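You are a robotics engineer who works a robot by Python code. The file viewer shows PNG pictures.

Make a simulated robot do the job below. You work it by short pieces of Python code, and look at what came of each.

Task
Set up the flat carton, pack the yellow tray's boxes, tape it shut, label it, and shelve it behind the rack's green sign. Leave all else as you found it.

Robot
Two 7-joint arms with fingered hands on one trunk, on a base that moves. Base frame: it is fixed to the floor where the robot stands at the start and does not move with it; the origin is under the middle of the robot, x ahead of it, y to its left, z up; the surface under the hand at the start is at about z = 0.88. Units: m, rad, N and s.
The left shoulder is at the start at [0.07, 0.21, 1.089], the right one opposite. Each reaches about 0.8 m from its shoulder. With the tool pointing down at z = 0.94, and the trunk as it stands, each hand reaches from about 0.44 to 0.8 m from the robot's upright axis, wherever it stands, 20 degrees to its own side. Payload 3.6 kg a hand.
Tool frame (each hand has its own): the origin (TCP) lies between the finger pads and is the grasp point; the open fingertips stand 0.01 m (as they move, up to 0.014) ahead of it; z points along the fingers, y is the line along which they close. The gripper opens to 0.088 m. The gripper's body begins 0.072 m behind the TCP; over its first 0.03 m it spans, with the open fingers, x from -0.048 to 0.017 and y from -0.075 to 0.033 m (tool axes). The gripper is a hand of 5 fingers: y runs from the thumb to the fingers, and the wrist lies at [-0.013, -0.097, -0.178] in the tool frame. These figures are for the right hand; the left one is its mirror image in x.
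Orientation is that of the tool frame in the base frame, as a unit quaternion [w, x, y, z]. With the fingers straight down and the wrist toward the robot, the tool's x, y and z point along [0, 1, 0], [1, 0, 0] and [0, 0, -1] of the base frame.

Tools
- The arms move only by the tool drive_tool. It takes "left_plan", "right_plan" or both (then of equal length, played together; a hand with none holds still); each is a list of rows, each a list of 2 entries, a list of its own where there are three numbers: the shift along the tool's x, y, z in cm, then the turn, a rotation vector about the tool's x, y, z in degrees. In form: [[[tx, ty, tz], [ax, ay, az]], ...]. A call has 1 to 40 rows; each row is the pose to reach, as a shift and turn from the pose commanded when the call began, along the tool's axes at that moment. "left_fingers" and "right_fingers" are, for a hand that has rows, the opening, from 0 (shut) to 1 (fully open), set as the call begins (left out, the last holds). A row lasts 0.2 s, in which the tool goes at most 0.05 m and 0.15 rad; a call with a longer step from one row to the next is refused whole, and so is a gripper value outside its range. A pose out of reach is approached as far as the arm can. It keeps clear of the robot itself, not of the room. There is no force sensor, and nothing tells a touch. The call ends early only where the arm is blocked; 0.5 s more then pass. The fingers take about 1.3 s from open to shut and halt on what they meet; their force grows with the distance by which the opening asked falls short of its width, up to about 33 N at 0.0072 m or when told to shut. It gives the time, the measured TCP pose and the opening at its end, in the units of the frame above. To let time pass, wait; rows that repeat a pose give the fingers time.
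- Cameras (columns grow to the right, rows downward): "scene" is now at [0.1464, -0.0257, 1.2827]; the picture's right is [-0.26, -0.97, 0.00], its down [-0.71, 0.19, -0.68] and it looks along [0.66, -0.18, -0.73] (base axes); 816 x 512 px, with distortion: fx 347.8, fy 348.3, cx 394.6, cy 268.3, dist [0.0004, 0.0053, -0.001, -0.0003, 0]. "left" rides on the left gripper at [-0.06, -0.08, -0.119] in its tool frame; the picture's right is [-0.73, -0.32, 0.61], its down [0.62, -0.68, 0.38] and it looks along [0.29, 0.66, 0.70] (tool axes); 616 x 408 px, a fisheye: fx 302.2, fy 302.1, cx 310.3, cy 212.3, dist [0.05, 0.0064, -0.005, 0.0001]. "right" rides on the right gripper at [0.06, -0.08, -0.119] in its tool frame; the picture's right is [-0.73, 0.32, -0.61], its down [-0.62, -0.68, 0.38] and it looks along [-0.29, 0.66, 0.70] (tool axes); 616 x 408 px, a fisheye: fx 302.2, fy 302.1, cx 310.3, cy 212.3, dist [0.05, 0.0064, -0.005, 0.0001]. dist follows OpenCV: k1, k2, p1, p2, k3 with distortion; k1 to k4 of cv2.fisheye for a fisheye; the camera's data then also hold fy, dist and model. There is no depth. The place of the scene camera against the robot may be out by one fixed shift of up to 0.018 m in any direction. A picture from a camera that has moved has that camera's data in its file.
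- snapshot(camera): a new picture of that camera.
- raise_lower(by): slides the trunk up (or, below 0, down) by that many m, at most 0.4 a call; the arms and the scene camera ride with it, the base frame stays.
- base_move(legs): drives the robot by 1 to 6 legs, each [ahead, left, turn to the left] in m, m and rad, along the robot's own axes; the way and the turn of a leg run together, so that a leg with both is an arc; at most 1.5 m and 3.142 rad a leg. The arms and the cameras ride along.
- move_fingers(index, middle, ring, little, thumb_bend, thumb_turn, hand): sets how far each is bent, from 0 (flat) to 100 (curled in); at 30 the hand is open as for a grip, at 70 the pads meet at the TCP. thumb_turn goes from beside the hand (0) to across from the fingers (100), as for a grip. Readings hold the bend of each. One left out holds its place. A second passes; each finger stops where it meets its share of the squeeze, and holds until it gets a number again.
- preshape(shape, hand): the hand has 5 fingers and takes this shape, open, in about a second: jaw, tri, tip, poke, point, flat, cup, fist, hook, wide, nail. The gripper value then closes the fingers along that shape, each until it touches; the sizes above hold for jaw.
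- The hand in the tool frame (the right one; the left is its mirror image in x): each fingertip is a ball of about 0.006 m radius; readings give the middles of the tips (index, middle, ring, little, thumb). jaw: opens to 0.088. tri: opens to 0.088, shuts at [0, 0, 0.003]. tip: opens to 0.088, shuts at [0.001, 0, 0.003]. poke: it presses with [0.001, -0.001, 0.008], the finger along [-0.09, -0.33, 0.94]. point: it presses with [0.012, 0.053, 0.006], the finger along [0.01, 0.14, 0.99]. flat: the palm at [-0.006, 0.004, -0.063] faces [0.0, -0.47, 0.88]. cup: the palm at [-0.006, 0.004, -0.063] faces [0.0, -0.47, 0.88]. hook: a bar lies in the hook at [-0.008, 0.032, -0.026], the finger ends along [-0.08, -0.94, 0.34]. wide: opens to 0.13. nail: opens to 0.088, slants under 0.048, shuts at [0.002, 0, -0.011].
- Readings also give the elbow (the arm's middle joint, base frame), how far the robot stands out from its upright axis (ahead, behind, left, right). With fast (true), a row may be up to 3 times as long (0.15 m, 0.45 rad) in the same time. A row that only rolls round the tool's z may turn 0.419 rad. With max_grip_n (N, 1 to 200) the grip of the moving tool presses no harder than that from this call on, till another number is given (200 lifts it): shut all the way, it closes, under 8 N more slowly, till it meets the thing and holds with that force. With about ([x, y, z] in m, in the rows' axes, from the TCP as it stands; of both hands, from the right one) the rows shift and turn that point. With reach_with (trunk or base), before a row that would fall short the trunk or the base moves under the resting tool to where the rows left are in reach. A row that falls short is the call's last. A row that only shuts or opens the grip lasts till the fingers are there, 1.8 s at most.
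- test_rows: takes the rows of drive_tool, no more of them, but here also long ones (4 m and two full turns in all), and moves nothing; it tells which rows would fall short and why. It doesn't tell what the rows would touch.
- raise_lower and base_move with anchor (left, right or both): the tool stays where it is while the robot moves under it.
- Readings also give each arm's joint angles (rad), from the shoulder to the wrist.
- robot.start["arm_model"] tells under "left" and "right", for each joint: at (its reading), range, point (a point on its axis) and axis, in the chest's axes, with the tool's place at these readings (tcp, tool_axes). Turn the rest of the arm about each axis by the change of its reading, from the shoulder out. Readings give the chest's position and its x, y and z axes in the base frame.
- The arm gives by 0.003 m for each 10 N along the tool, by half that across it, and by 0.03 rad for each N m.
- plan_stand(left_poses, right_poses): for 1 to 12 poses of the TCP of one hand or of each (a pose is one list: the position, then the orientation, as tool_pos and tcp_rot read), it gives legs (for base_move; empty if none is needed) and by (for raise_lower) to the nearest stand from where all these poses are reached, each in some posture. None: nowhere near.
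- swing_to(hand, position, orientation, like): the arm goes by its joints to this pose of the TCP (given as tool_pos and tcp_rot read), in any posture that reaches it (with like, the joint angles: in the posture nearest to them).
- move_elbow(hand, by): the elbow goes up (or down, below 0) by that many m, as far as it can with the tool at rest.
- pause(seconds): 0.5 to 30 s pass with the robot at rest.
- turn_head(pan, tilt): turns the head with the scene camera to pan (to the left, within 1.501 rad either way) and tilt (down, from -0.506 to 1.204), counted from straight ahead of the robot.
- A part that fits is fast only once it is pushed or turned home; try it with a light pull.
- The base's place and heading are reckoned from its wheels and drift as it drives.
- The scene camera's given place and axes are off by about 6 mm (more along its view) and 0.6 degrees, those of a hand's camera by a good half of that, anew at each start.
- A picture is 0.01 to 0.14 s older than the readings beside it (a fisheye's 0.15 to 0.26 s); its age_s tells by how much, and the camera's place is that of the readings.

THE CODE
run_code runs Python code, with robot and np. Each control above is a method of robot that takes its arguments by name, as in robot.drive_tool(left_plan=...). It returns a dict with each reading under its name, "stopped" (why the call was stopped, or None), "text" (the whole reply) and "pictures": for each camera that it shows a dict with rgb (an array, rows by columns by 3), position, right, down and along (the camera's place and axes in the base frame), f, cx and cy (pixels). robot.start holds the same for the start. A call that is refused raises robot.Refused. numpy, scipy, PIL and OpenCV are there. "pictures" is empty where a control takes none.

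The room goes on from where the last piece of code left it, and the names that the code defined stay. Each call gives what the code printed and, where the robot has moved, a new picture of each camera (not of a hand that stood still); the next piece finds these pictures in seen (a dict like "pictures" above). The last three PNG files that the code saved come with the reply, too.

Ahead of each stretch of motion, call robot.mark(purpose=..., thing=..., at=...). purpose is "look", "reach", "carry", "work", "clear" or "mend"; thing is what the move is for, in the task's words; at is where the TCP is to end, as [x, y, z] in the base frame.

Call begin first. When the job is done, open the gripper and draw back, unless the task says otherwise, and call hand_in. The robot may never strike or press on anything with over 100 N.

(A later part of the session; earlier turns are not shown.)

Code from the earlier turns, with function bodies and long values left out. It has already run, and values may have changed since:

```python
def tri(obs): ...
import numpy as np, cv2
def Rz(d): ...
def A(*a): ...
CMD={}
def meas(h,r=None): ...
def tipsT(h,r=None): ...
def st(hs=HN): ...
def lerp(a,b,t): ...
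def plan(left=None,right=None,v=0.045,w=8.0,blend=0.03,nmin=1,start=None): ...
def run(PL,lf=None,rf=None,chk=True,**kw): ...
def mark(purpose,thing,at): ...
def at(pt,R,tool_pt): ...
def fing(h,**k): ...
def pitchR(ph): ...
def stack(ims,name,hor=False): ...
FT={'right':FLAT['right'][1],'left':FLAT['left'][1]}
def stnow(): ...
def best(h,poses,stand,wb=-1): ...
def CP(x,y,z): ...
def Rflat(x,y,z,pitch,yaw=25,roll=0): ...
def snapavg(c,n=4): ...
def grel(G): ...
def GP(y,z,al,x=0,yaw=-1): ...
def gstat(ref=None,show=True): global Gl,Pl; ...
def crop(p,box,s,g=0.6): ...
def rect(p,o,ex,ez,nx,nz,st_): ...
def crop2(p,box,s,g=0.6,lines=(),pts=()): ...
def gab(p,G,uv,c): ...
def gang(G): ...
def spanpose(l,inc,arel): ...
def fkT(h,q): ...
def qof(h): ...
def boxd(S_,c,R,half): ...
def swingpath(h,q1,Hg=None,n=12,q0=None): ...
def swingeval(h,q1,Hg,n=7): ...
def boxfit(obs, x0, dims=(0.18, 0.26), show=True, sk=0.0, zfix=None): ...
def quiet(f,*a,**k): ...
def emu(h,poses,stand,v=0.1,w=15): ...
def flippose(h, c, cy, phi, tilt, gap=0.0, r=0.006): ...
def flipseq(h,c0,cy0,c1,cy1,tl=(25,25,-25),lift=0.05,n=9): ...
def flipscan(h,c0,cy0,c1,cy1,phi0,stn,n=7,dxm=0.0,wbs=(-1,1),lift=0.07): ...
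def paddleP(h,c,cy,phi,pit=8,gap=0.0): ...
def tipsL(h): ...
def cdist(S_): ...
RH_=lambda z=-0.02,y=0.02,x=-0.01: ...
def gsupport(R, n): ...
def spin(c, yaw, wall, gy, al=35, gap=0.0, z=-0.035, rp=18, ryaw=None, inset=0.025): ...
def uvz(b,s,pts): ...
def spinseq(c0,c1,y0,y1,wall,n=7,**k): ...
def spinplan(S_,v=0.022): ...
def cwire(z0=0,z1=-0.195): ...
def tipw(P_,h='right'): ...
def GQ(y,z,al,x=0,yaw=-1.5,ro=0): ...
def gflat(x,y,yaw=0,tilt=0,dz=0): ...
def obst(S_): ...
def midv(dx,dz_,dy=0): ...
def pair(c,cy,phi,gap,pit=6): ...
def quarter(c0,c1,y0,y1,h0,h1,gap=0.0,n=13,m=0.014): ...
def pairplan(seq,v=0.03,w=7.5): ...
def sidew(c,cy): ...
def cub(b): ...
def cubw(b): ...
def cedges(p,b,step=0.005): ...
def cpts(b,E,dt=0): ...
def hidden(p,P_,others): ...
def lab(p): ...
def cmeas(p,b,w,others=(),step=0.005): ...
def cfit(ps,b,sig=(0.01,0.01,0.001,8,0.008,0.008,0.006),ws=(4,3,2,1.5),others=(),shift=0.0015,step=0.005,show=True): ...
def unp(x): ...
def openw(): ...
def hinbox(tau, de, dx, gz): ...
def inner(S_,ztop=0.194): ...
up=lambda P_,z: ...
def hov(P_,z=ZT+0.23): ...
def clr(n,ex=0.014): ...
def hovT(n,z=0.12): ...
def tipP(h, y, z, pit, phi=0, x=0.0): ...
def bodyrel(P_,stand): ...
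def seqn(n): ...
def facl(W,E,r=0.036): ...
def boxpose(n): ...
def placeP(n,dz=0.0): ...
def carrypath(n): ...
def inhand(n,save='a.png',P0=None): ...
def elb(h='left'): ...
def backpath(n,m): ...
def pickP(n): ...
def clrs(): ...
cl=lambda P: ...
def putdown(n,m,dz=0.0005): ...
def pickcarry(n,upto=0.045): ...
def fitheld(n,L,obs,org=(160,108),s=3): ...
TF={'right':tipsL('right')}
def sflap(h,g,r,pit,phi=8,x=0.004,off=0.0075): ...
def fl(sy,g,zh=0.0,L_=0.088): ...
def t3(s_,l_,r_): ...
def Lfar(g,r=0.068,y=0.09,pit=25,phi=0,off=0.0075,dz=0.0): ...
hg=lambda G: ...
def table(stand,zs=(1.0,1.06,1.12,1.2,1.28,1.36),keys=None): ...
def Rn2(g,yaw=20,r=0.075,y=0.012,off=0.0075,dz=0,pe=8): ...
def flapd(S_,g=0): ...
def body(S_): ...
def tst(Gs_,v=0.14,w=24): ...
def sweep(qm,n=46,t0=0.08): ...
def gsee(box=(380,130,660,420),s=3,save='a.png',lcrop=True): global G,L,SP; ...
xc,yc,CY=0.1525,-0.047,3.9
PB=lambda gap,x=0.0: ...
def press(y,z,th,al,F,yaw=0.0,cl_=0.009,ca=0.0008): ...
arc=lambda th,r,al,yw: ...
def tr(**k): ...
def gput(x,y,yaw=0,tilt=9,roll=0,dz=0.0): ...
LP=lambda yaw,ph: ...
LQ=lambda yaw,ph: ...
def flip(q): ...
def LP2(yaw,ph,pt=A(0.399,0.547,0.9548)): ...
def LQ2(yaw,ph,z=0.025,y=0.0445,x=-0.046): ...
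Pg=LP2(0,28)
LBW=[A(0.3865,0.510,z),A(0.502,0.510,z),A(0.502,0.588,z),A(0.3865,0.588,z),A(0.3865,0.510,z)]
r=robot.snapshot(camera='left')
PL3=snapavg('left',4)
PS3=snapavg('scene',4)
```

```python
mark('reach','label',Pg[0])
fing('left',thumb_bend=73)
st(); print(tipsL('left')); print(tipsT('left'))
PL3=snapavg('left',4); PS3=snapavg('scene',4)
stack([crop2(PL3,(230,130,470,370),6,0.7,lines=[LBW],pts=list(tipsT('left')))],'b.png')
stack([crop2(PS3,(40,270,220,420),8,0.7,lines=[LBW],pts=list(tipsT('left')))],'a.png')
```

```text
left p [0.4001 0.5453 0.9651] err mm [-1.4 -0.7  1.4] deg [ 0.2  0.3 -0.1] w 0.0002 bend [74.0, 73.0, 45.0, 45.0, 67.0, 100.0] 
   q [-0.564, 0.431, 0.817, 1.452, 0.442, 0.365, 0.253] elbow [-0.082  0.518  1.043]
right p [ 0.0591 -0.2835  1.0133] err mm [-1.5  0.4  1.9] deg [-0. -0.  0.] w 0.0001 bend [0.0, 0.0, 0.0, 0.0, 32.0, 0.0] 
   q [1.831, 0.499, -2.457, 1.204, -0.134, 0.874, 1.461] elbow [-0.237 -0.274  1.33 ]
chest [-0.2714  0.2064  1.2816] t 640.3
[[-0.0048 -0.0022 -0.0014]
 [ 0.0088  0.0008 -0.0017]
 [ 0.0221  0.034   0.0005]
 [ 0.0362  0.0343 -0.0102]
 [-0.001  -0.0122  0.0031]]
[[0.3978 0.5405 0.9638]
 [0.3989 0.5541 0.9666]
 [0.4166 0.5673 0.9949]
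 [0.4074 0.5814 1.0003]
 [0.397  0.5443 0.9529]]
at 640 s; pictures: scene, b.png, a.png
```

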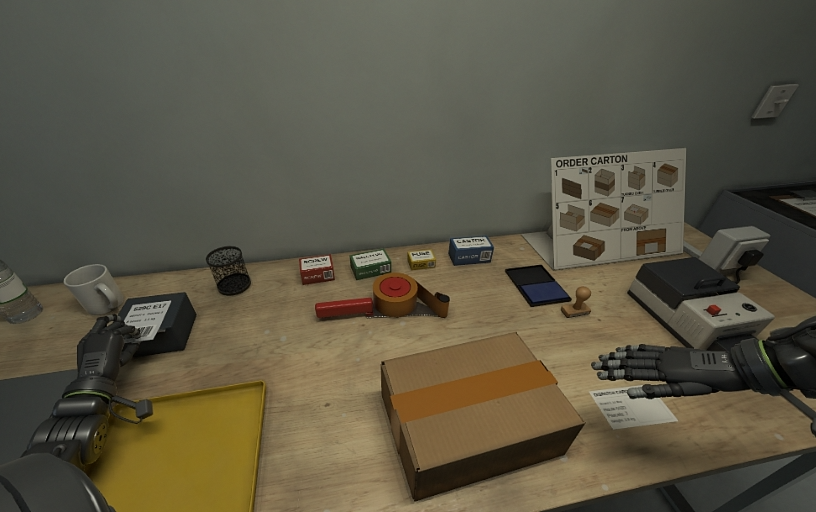

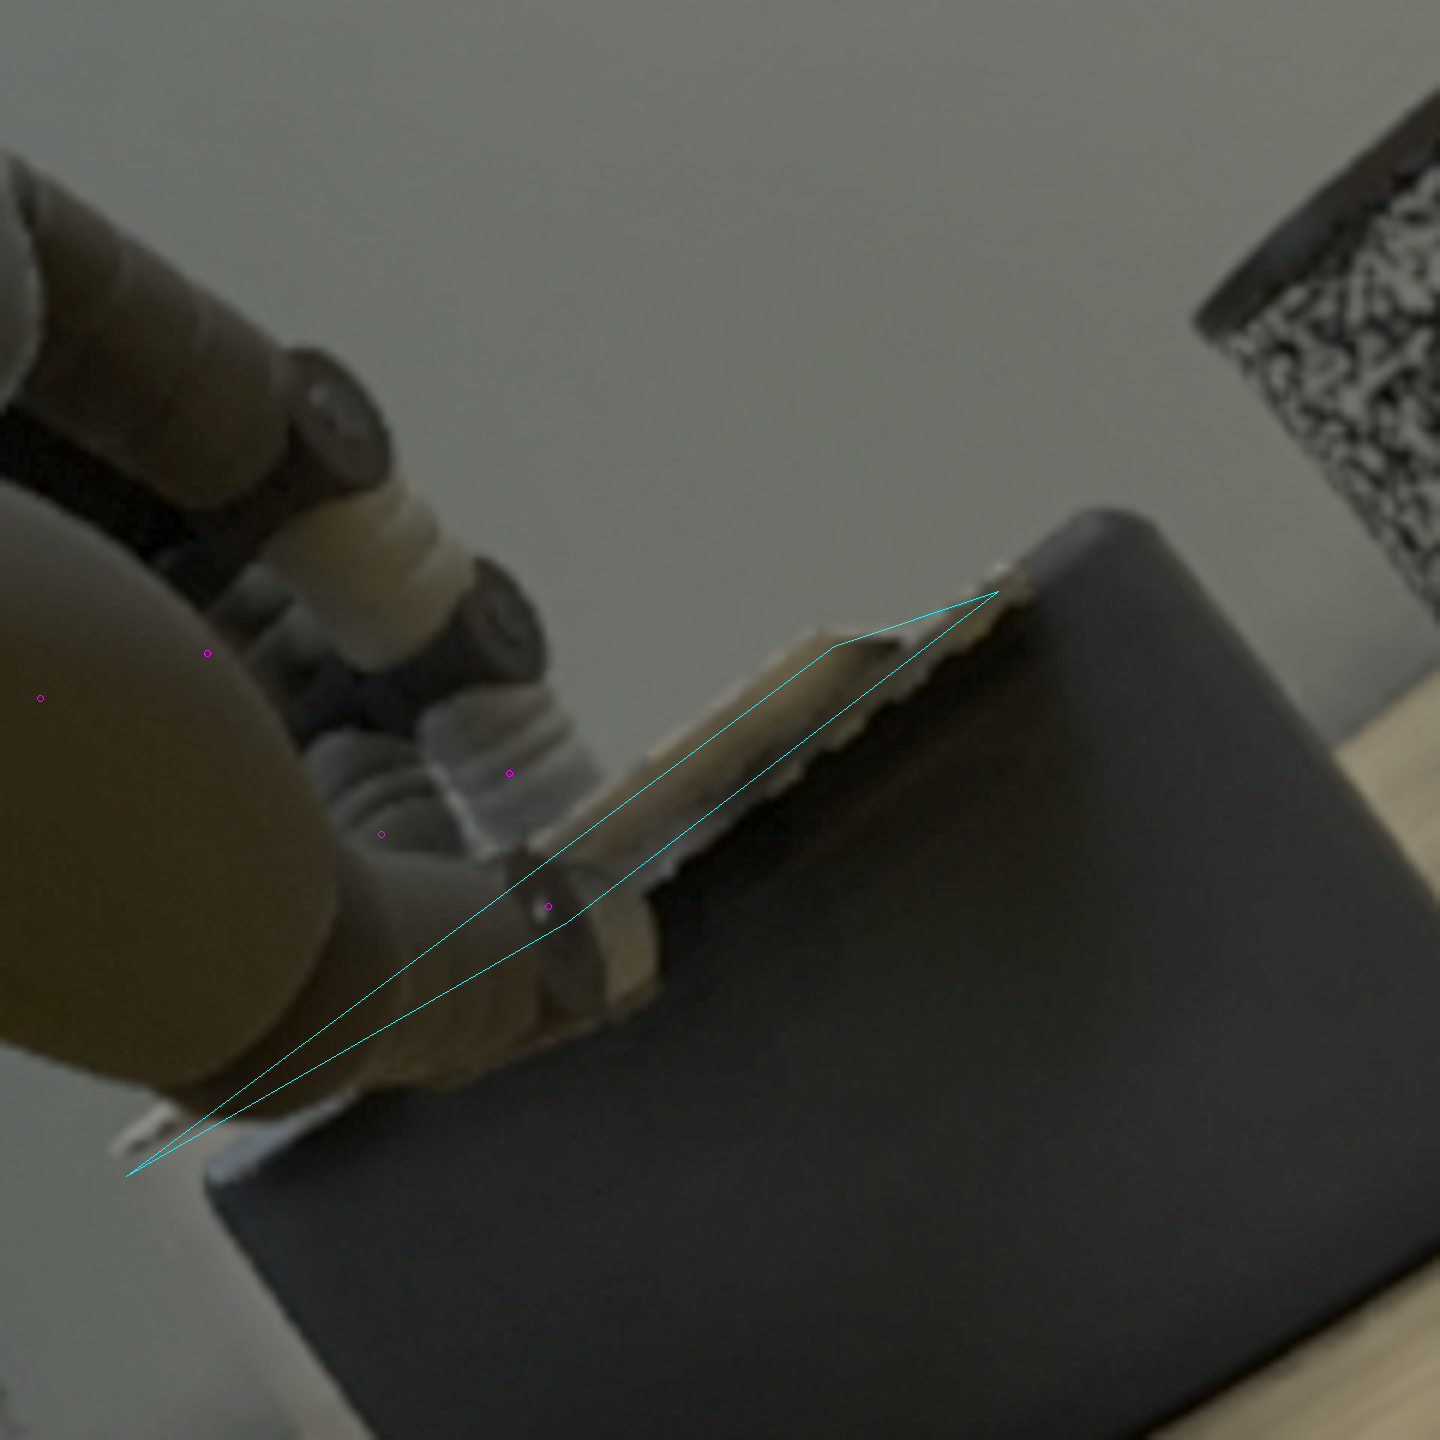

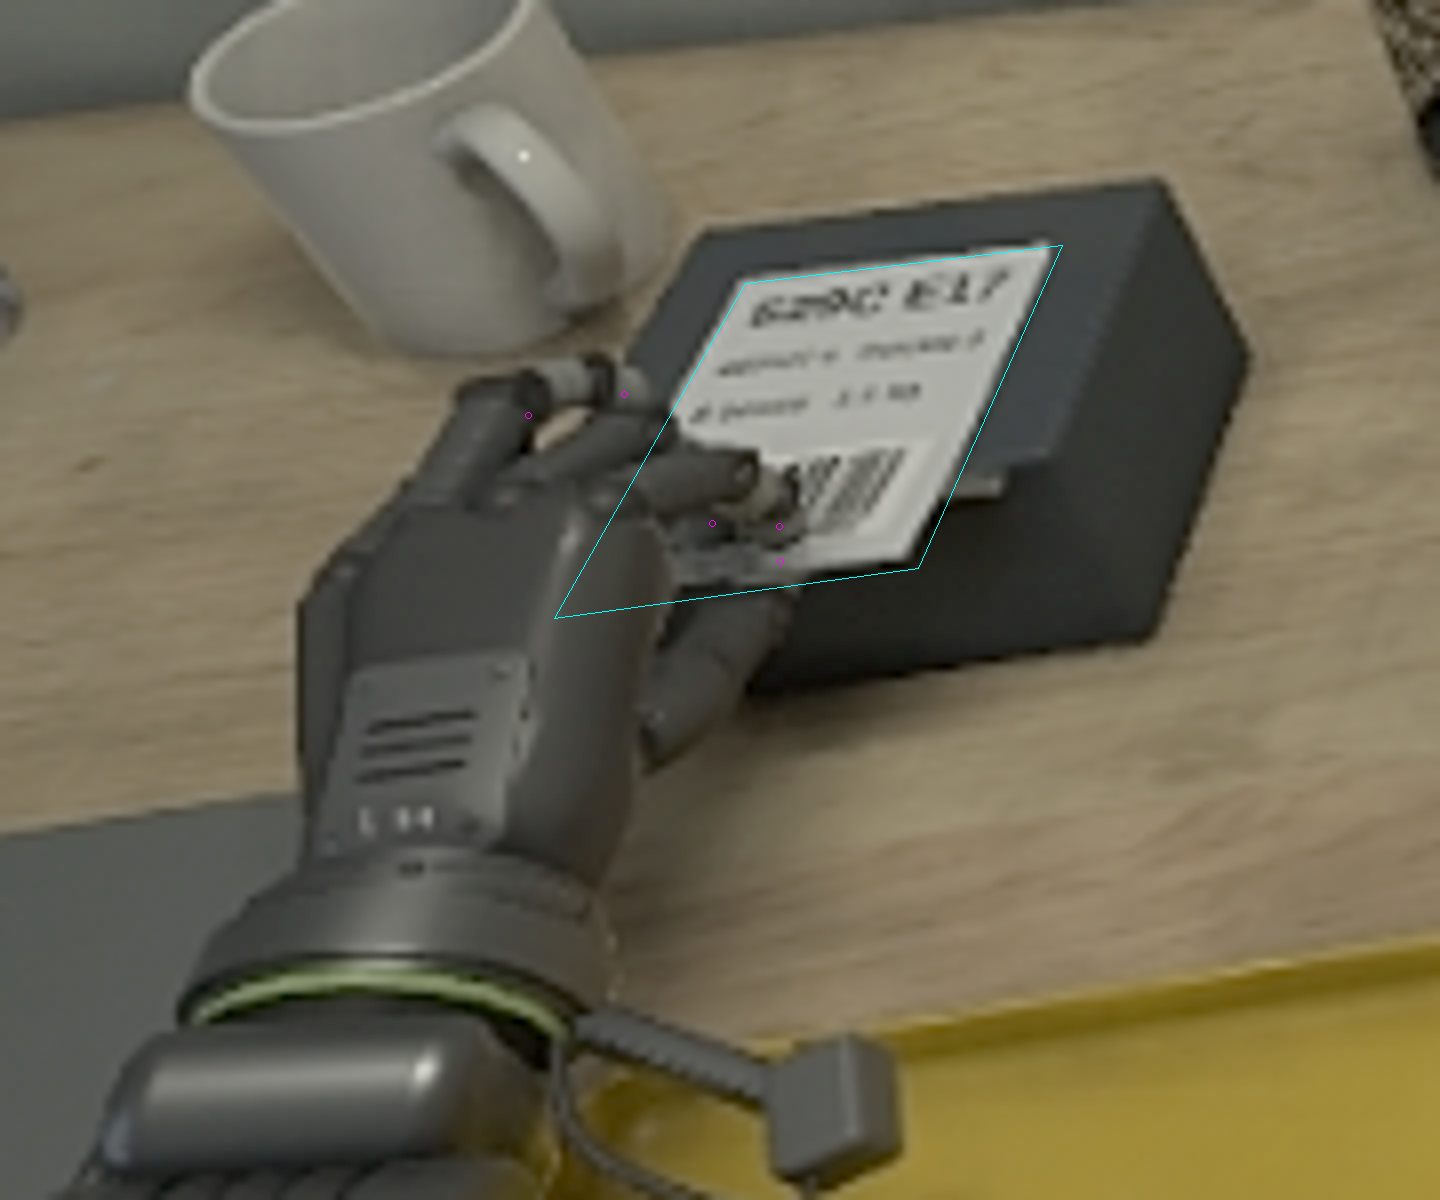

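```python
P0=CMD['left']
P1=(P0[0]+A(-0.008,0,0.014),P0[1])
mark('carry','label',LQ2(0,38)[0])
run(plan(left=[P1],v=0.006))
st(); print(tipsL('left')); print(tipsT('left'))
PL4=snapavg('left',4); PS4=snapavg('scene',4)
stack([crop2(PL4,(230,130,470,370),6,0.7,lines=[LBW],pts=list(tipsT('left')))],'b.png')
stack([crop2(PS4,(40,270,220,420),8,0.7,lines=[LBW],pts=list(tipsT('left')))],'a.png')
```

```text
left p [0.3953 0.5458 0.978 ] err mm [ 1.9 -0.2  0.3] deg [ 0.1  0.  -0.1] w 0.0002 bend [72.0, 72.0, 45.0, 45.0, 73.0, 100.0] 
   q [-0.593, 0.41, 0.846, 1.518, 0.449, 0.333, 0.253] elbow [-0.091  0.52   1.042]
right p [ 0.061  -0.282   1.0131] err mm [0.3 1.9 1.7] deg [-0. -0.  0.] w 0.0001 bend [0.0, 0.0, 0.0, 0.0, 32.0, 0.0] 
   q [1.831, 0.499, -2.457, 1.204, -0.134, 0.874, 1.461] elbow [-0.237 -0.274  1.33 ]
chest [-0.2704  0.2066  1.2816] t 641.5
[[-0.0057  0.0024  0.0014]
 [ 0.0085  0.0012  0.0001]
 [ 0.0221  0.034   0.0005]
 [ 0.0362  0.0343 -0.0102]
 [-0.0024 -0.0079  0.0036]]
[[0.3977 0.5401 0.9795]
 [0.396  0.5543 0.979 ]
 [0.4118 0.5679 1.0078]
 [0.4025 0.582  1.0131]
 [0.3948 0.5434 0.9693]]
at 642 s; pictures: scene, left, b.png, a.png
```

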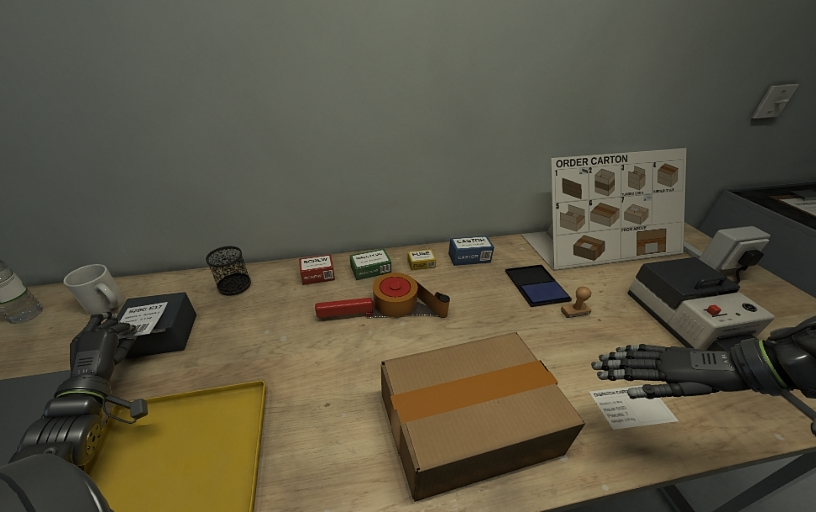

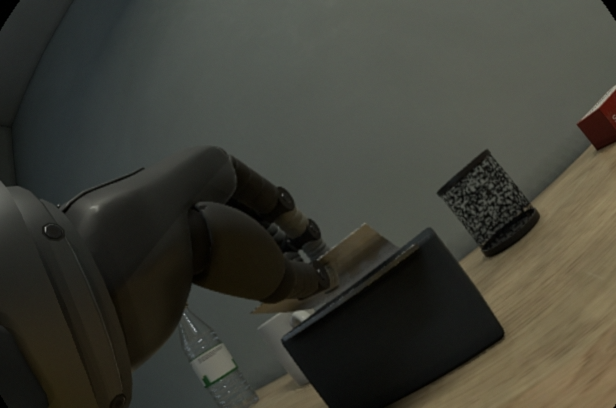

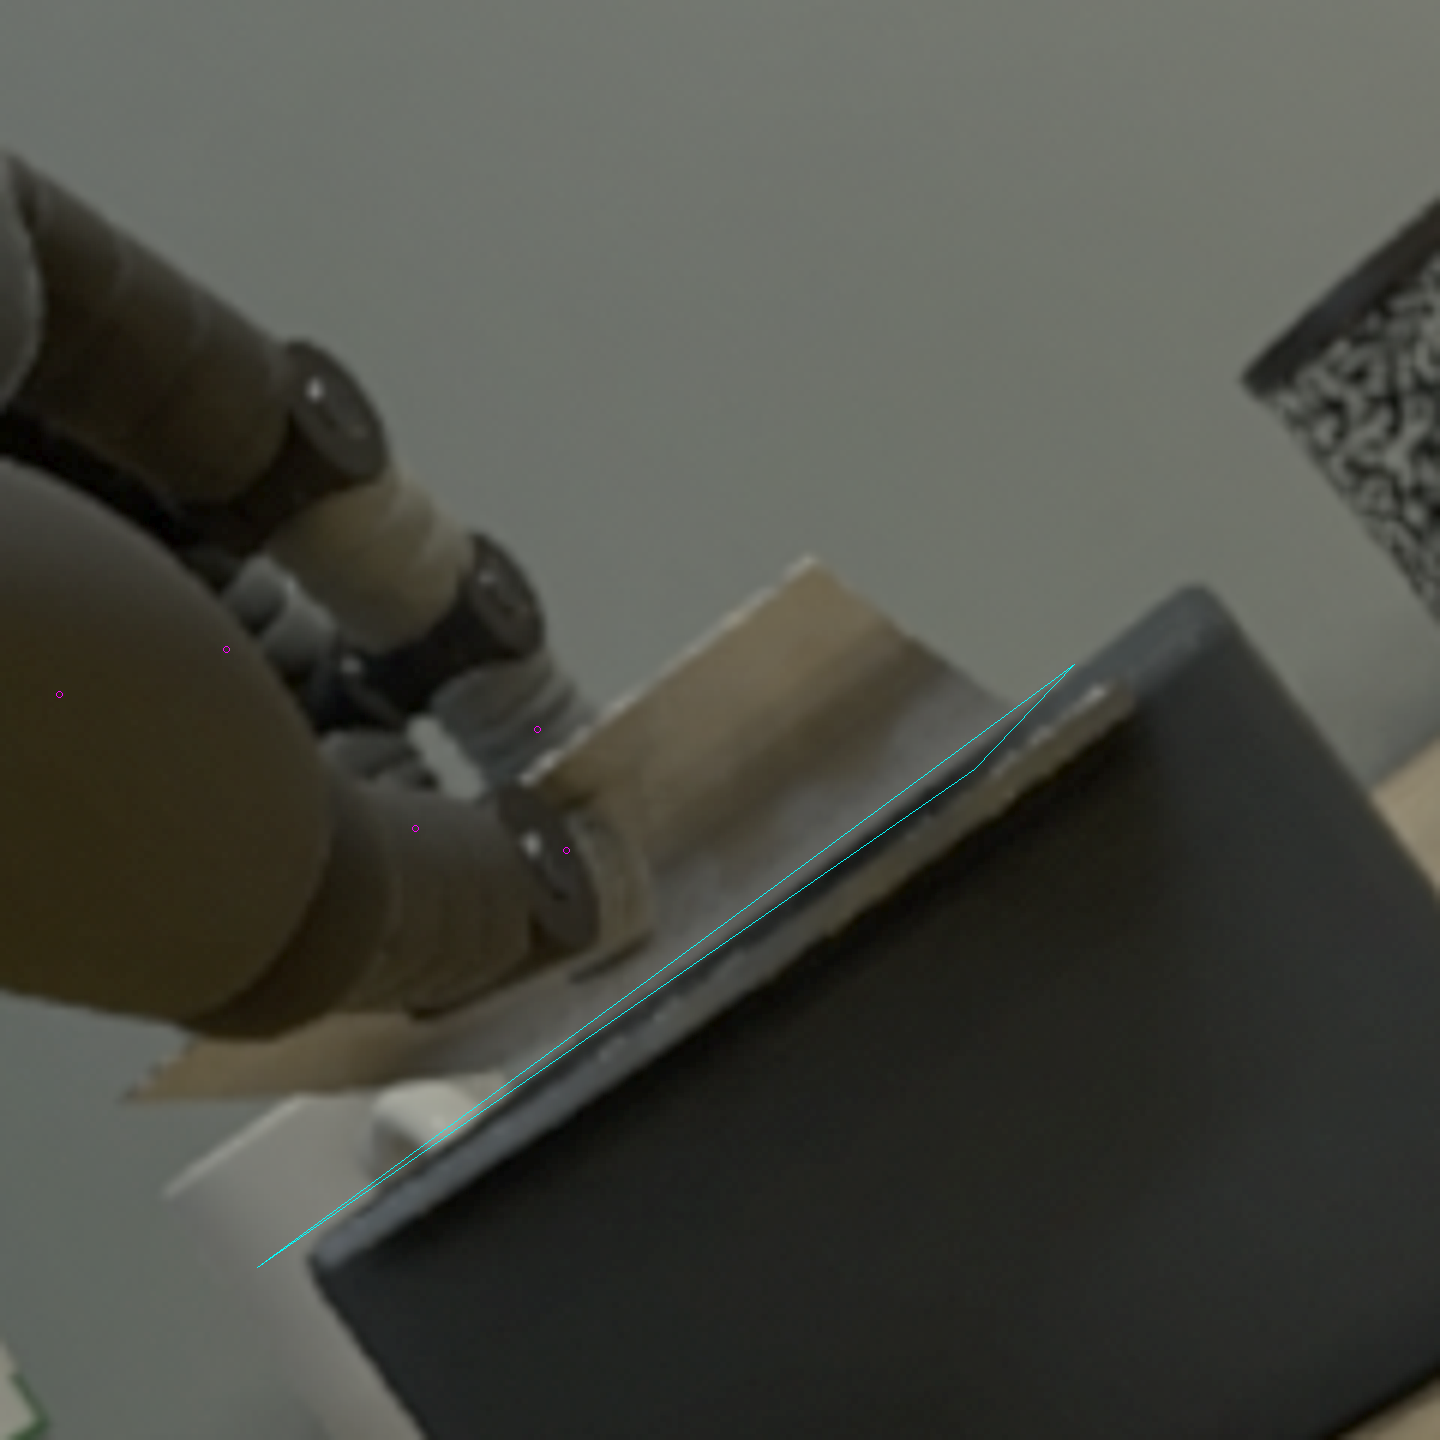

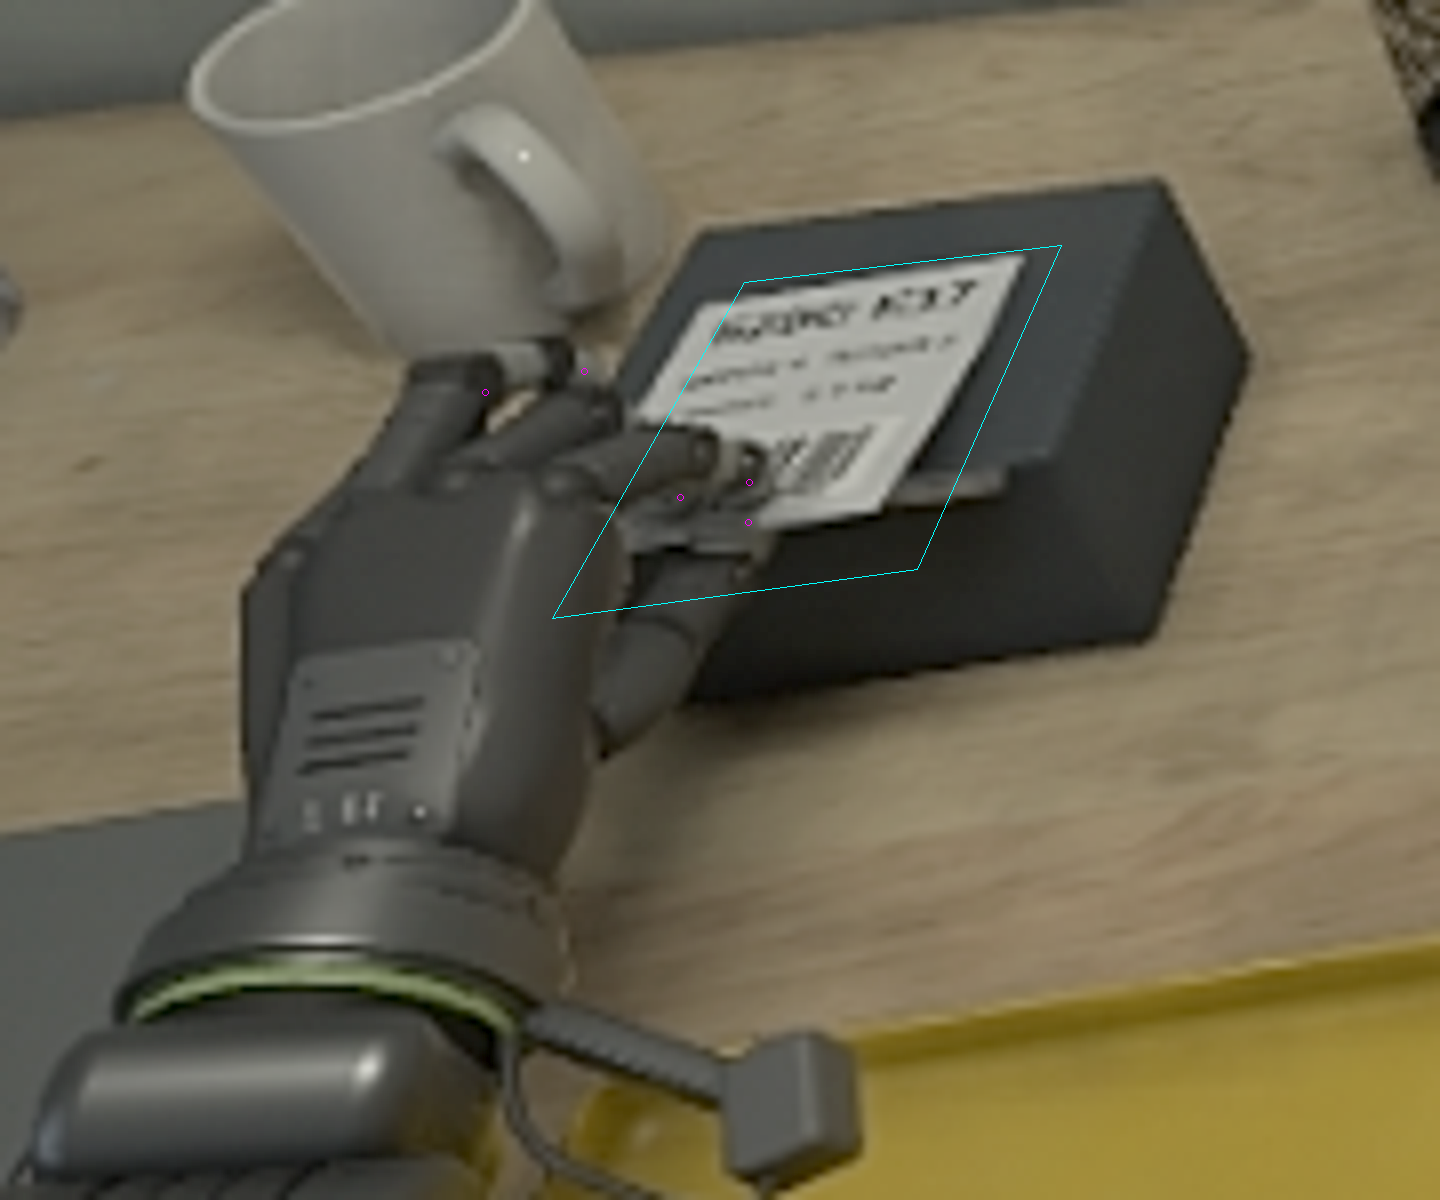

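```python
P0=CMD['left']
Pq=LQ2(0,38)
Pm=(A(0.26,0.30,1.10),lerp(P0,Pq,0.55)[1])
seq=[(P0[0]+A(-0.02,-0.005,0.07),P0[1]),Pm]
print(emu('left',seq+[up(Pq,0.07),Pq],stnow()))
mark('carry','label',Pq[0])
run(plan(left=seq,v=0.035,w=7))
st(); print(tipsL('left'))
PL5=snapavg('left',4); PS5=snapavg('scene',4)
stack([crop(PL5,(200,130,500,400),5,0.7)],'b.png')
stack([crop(PS5,(100,230,400,460),5,0.7)],'a.png')
```

```text
(True, '10 rows: every row is in reach\n')
left p [0.2592 0.2999 1.099 ] err mm [-0.8 -0.1 -1. ] deg [-0.1  0.1  0.1] w 0.0002 bend [72.0, 72.0, 45.0, 45.0, 72.0, 100.0] 
   q [-1.169, 0.607, 0.84, 2.288, 0.188, 0.272, 0.771] elbow [-0.117  0.606  1.171]
right p [ 0.0605 -0.2821  1.0132] err mm [-0.1  1.8  1.8] deg [-0. -0.  0.] w 0.0001 bend [0.0, 0.0, 0.0, 0.0, 32.0, 0.0] 
   q [1.831, 0.499, -2.457, 1.204, -0.134, 0.874, 1.461] elbow [-0.237 -0.274  1.33 ]
chest [-0.271   0.2064  1.2819] t 644.5
[[-0.0061  0.0011  0.001 ]
 [ 0.0075  0.0018  0.0001]
 [ 0.0221  0.034   0.0005]
 [ 0.0362  0.0343 -0.0102]
 [-0.0019 -0.0078  0.004 ]]
at 645 s; pictures: scene, left, b.png, a.png
```

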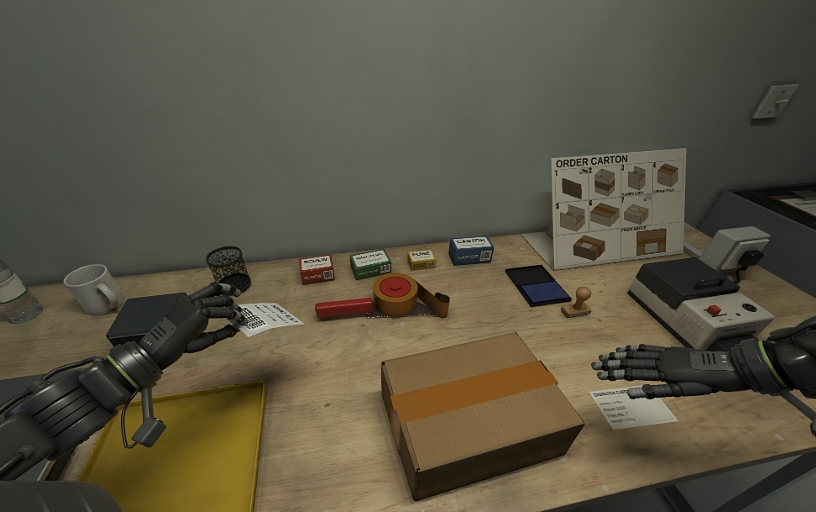

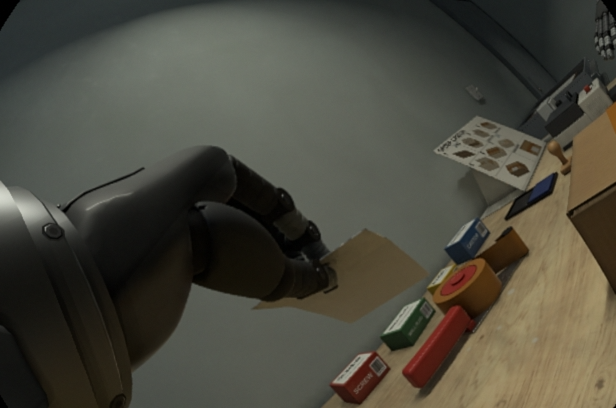

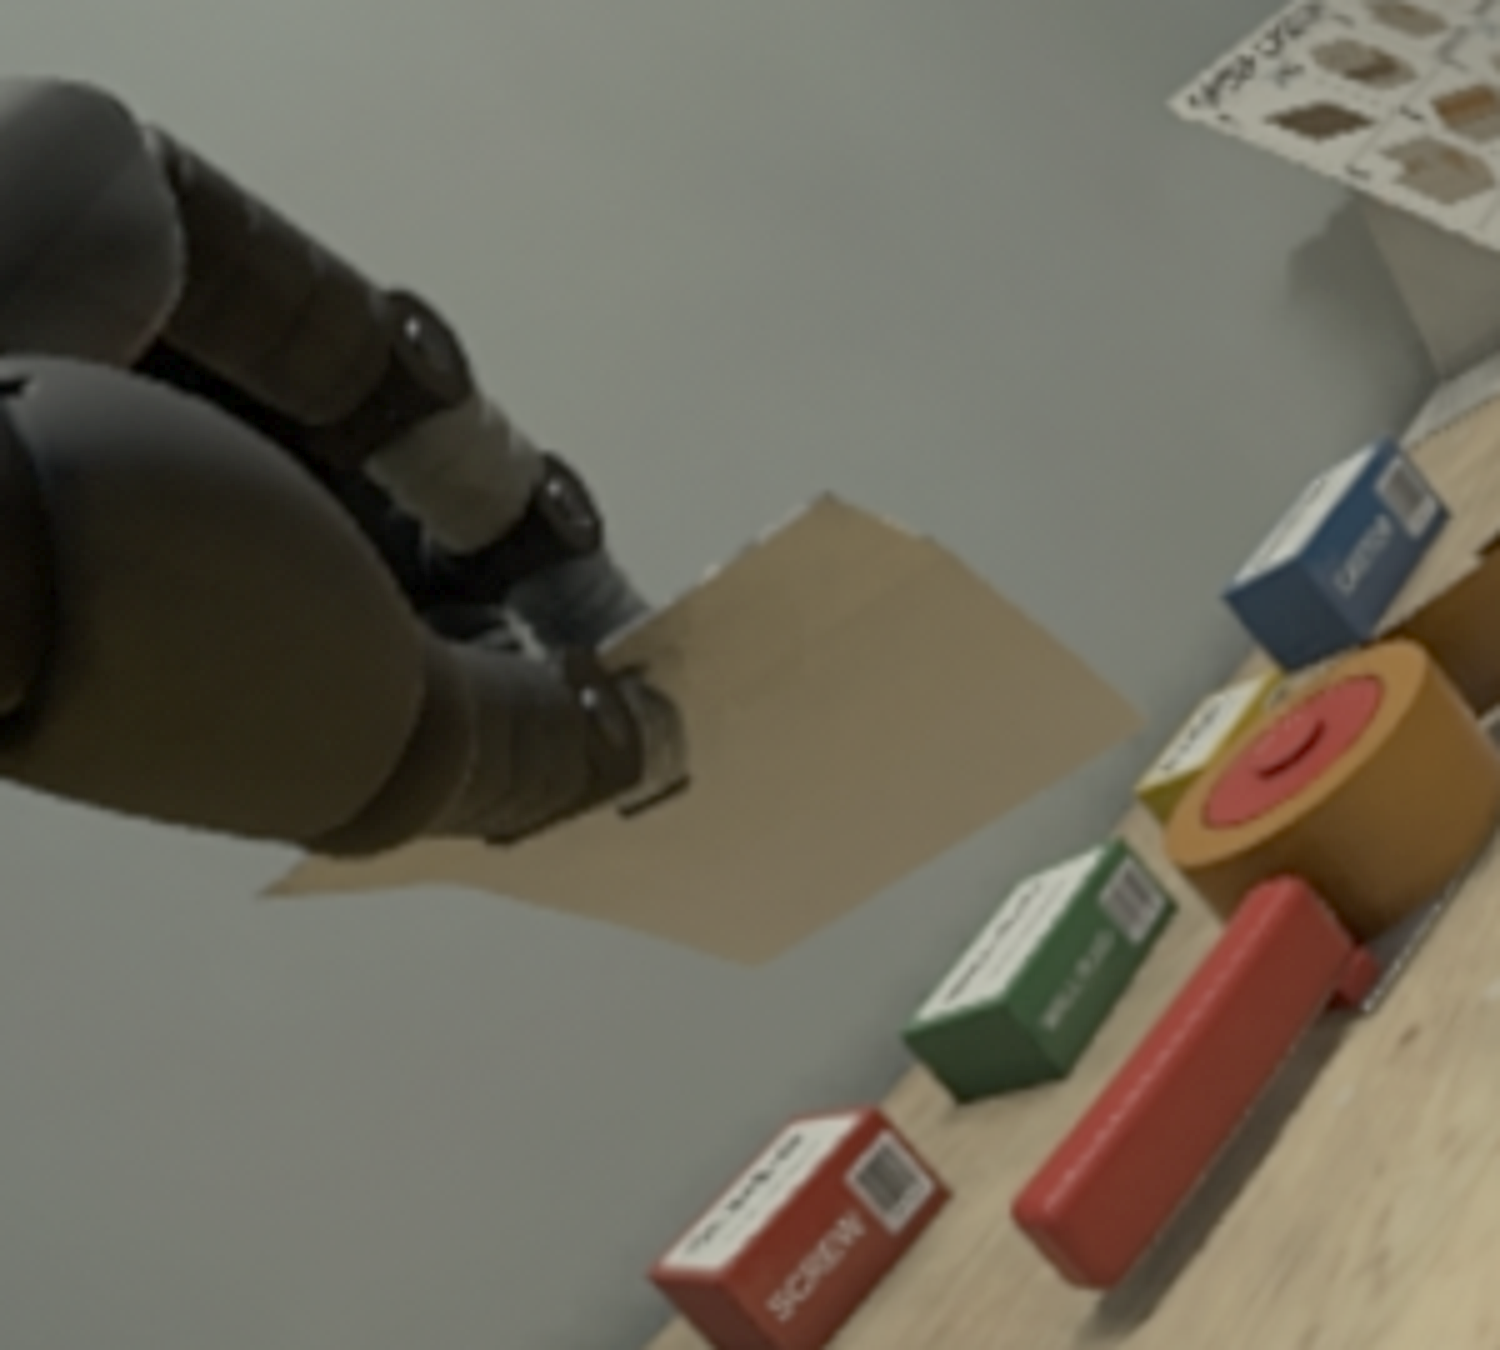

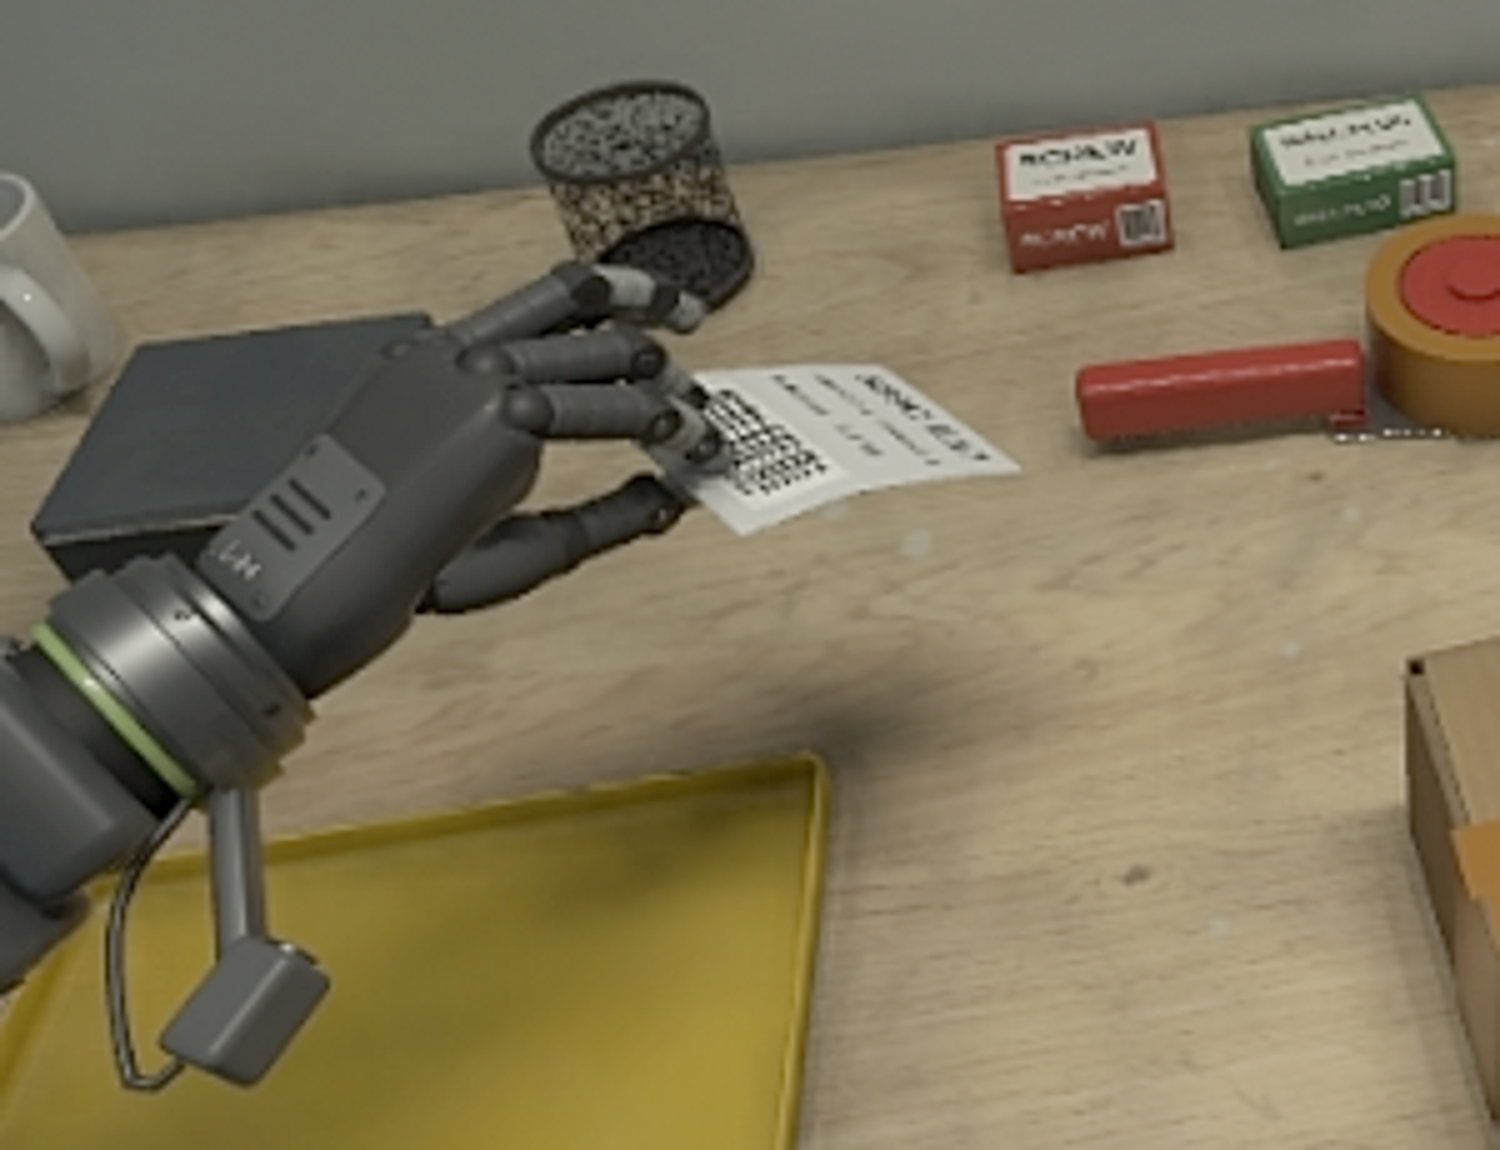

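```python
us=uvz((100,230),5,[(740,535),(1022,469),(882,364),(865,490)])
ul=uvz((200,130),5,[(827,490),(1150,722),(755,968),(930,540),(255,897),(450,882)])
M=meas('left')
def toL(X,M=M): return M[1].T@(X-M[0])
C=[tri([(PS5,us[i]),(PL5,ul[i])]) for i in range(3)]
for c in C: print(c, np.round(toL(c[0]),4))
print('len',np.linalg.norm(C[0][0]-C[1][0]),'wid',np.linalg.norm(C[1][0]-C[2][0]))
```

```text
(array([0.2268, 0.2846, 1.0958]), [0.0012, 0.0012]) [-0.0343 -0.0077 -0.0078]
(array([0.2941, 0.2151, 1.0381]), [0.0015, 0.0015]) [-0.0339 -0.0024  0.1047]
(array([0.3527, 0.2645, 1.0428]), [0.0007, 0.0007]) [0.0428 0.0013 0.1063]
len 0.11259810091862825 wid 0.07681700454243147
at 645 s; pictures: none, as the robot has not moved
```

```python
print(TF, FT)
def crel(X): 
    R=Rz(CY); return R.T@(X-CP(0,0,0))
for pit,yaw in [(25,45),(35,40),(35,25),(45,30),(30,60)]:
    P=Rflat(-0.046,-0.04,0.004,pit,yaw)
    print(pit,yaw,[np.round(crel(P[0]+P[1]@t),4) for t in np.atleast_2d(TF)], 'wrist',np.round(crel(P[0]+P[1]@A(-0.013,-0.097,-0.178)),3),'cam',np.round(crel(P[0]+P[1]@A(0.06,-0.08,-0.119)),3))
    for wb in (-1,1):
        print('   ',wb,best('right',[P,Rflat(-0.046,0.045,0.004,pit,yaw)],stnow(),wb)[1])
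print(tipsL('right'))
```

```text
{'right': array([[ 0.0098,  0.0817, -0.0188],
       [-0.0096,  0.0887, -0.0165],
       [-0.0281,  0.0814, -0.0197],
       [-0.0453,  0.0626, -0.0309],
       [ 0.0339,  0.0475, -0.0397]]), 'left': array([[-0.0098,  0.0817, -0.0188],
       [ 0.0096,  0.0887, -0.0165],
       [ 0.0281,  0.0814, -0.0197],
       [ 0.0453,  0.0626, -0.0309],
       [-0.0339,  0.0475, -0.0397]])} {'right': array([-0.0092,  0.0886, -0.0154]), 'left': array([ 0.0092,  0.0886, -0.0154])}
Traceback (most recent call last):
  File "code370", line 6, in <module>
    print(pit,yaw,[np.round(crel(P[0]+P[1]@t),4) for t in np.atleast_2d(TF)], 'wrist',np.round(crel(P[0]+P[1]@A(-0.013,-0.097,-0.178)),3),'cam',np.round(crel(P[0]+P[1]@A(0.06,-0.08,-0.119)),3))
                                      ~~~~^~
ValueError: matmul: Input operand 1 has a mismatch in its core dimension 0, with gufunc signature (n?,k),(k,m?)->(n?,m?) (size 1 is different from 3)
at 645 s; pictures: none, as the robot has not moved
```

```python
for pit,yaw in [(25,45),(35,40),(35,25),(45,30),(30,60),(15,45)]:
    P=Rflat(-0.046,-0.04,0.004,pit,yaw)
    print(pit,yaw,[list(np.round(crel(P[0]+P[1]@t),4)) for t in TF['right']], 'wrist',np.round(crel(P[0]+P[1]@A(-0.013,-0.097,-0.178)),3),'cam',np.round(crel(P[0]+P[1]@A(0.06,-0.08,-0.119)),3))
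    for wb in (-1,1):
        print('   ',wb,best('right',[P,Rflat(-0.046,0.045,0.004,pit,yaw)],stnow(),wb)[1])
```

```text
25 45 [[np.float64(-0.0644), np.float64(-0.0316), np.float64(0.007)], [np.float64(-0.0457), np.float64(-0.0403), np.float64(0.0051)], [np.float64(-0.0379), np.float64(-0.0586), np.float64(0.0079)], [np.float64(-0.0394), np.float64(-0.0845), np.float64(0.0181)], [np.float64(-0.1064), np.float64(-0.0394), np.float64(0.0261)]] wrist [-0.18  -0.18   0.157] cam [-0.218 -0.114  0.099]
    -1 [0.6778 0.6282]
    1 [0.6779 0.3675]
35 40 [[np.float64(-0.0631), np.float64(-0.0296), np.float64(0.0082)], [np.float64(-0.0456), np.float64(-0.0402), np.float64(0.0051)], [np.float64(-0.0389), np.float64(-0.0587), np.float64(0.0091)], [np.float64(-0.0411), np.float64(-0.083), np.float64(0.0226)], [np.float64(-0.1027), np.float64(-0.0313), np.float64(0.0331)]] wrist [-0.169 -0.149  0.188] cam [-0.209 -0.086  0.127]
    -1 [0.648  0.5661]
    1 [0.397  0.0933]
35 25 [[np.float64(-0.0599), np.float64(-0.0255), np.float64(0.0082)], [np.float64(-0.0456), np.float64(-0.0403), np.float64(0.0051)], [np.float64(-0.044), np.float64(-0.0599), np.float64(0.0091)], [np.float64(-0.0524), np.float64(-0.0828), np.float64(0.0226)], [np.float64(-0.0985), np.float64(-0.0169), np.float64(0.0331)]] wrist [-0.193 -0.113  0.188] cam [-0.215 -0.043  0.127]
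    -1 [0.5758 0.424 ]
    1 [0.0374 0.4236]
45 30 [[np.float64(-0.0604), np.float64(-0.0263), np.float64(0.0093)], [np.float64(-0.0454), np.float64(-0.0401), np.float64(0.005)], [np.float64(-0.0414), np.float64(-0.0592), np.float64(0.0102)], [np.float64(-0.0456), np.float64(-0.0814), np.float64(0.0264)], [np.float64(-0.0954), np.float64(-0.0188), np.float64(0.0393)]] wrist [-0.157 -0.108  0.214] cam [-0.194 -0.046  0.152]
    -1 [0.5208 0.5284]
    1 [0.0472 0.2021]
30 60 [[np.float64(-0.0658), np.float64(-0.0364), np.float64(0.0076)], [np.float64(-0.0456), np.float64(-0.0401), np.float64(0.0051)], [np.float64(-0.0332), np.float64(-0.0556), np.float64(0.0085)], [np.float64(-0.0275), np.float64(-0.0801), np.float64(0.0204)], [np.float64(-0.1034), np.float64(-0.0533), np.float64(0.0297)]] wrist [-0.133 -0.198  0.173] cam [-0.188 -0.148  0.113]
    -1 [0.515  0.6294]
    1 [0.515  0.6296]
15 45 [[np.float64(-0.0647), np.float64(-0.0319), np.float64(0.0058)], [np.float64(-0.0458), np.float64(-0.0404), np.float64(0.0051)], [np.float64(-0.0383), np.float64(-0.059), np.float64(0.0066)], [np.float64(-0.0409), np.float64(-0.0859), np.float64(0.0133)], [np.float64(-0.1087), np.float64(-0.0417), np.float64(0.0184)]] wrist [-0.197 -0.196  0.121] cam [-0.228 -0.124  0.067]
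    -1 [0.692 0.669]
    1 [0.7806 0.6464]
at 645 s; pictures: none, as the robot has not moved
```

```python
PINL=A(0.0045,-0.003,0.002)
def LQ3(ph,z,y,x=-0.046,yaw=0): return at(CP(x,y,z),Rz(CY-90+yaw)@pitchR(ph),PINL)
Ph=LQ3(33,0.070,0.030); Pf=LQ3(36,0.016,0.0445)
Rh=Rflat(-0.046,-0.105,0.04,22,38)
mid=(lerp(CMD['left'],Ph,0.6)[0]*A(1,1,0)+A(0,0,1.09),lerp(CMD['left'],Ph,0.65)[1])
print(emu('left',[mid,Ph,Pf,(Pf[0]+A(0,0.06,0.03),Pf[1])],stnow()))
PL=plan(left=[mid,Ph],right=[lerp(CMD['right'],Rh,0.6),Rh],v=0.032,w=6.5)
mark('carry','label',Pf[0])
run(PL)
st()
PL6=snapavg('left',4); PS6=snapavg('scene',6); PR6=snapavg('right',4)
TG=[CP(-0.085,-0.057,0),CP(-0.007,-0.057,0),CP(-0.007,0.057,0),CP(-0.085,0.057,0),CP(-0.085,-0.057,0)]
stack([crop2(PL6,(250,100,550,400),5,0.7,lines=[TG]+cwire(0,-0.102))],'b.png')
stack([crop2(PS6,(360,320,600,510),7,0.7,lines=[TG]+cwire(0,-0.102))],'a.png')
stack([crop2(PR6,(0,0,616,408),3,0.7,lines=[TG]+cwire(0,-0.102))],'c.png')
```

```text
(True, '6 rows: every row is in reach\n')
left p [ 0.0991 -0.0207  1.0559] err mm [-1.  -0.2 -0.2] deg [ 0.2 -0.   0. ] w 0.0002 bend [73.0, 72.0, 45.0, 45.0, 72.0, 100.0] 
   q [-0.052, 0.819, -0.52, 2.258, 0.065, -0.061, 0.586] elbow [0.067 0.474 1.064]
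right p [ 0.0425 -0.2043  0.9997] err mm [-0.8  1.5  1.8] deg [ 0.3  0.1 -0. ] w 0.0001 bend [0.0, 0.0, 0.0, 0.0, 32.0, 0.0] 
   q [1.799, 0.675, -2.292, 1.634, -0.494, 0.518, 1.84] elbow [-0.286 -0.292  1.321]
chest [-0.2717  0.2061  1.2833] t 648.5
at 649 s; pictures: scene, right, left, b.png, a.png, c.png
```

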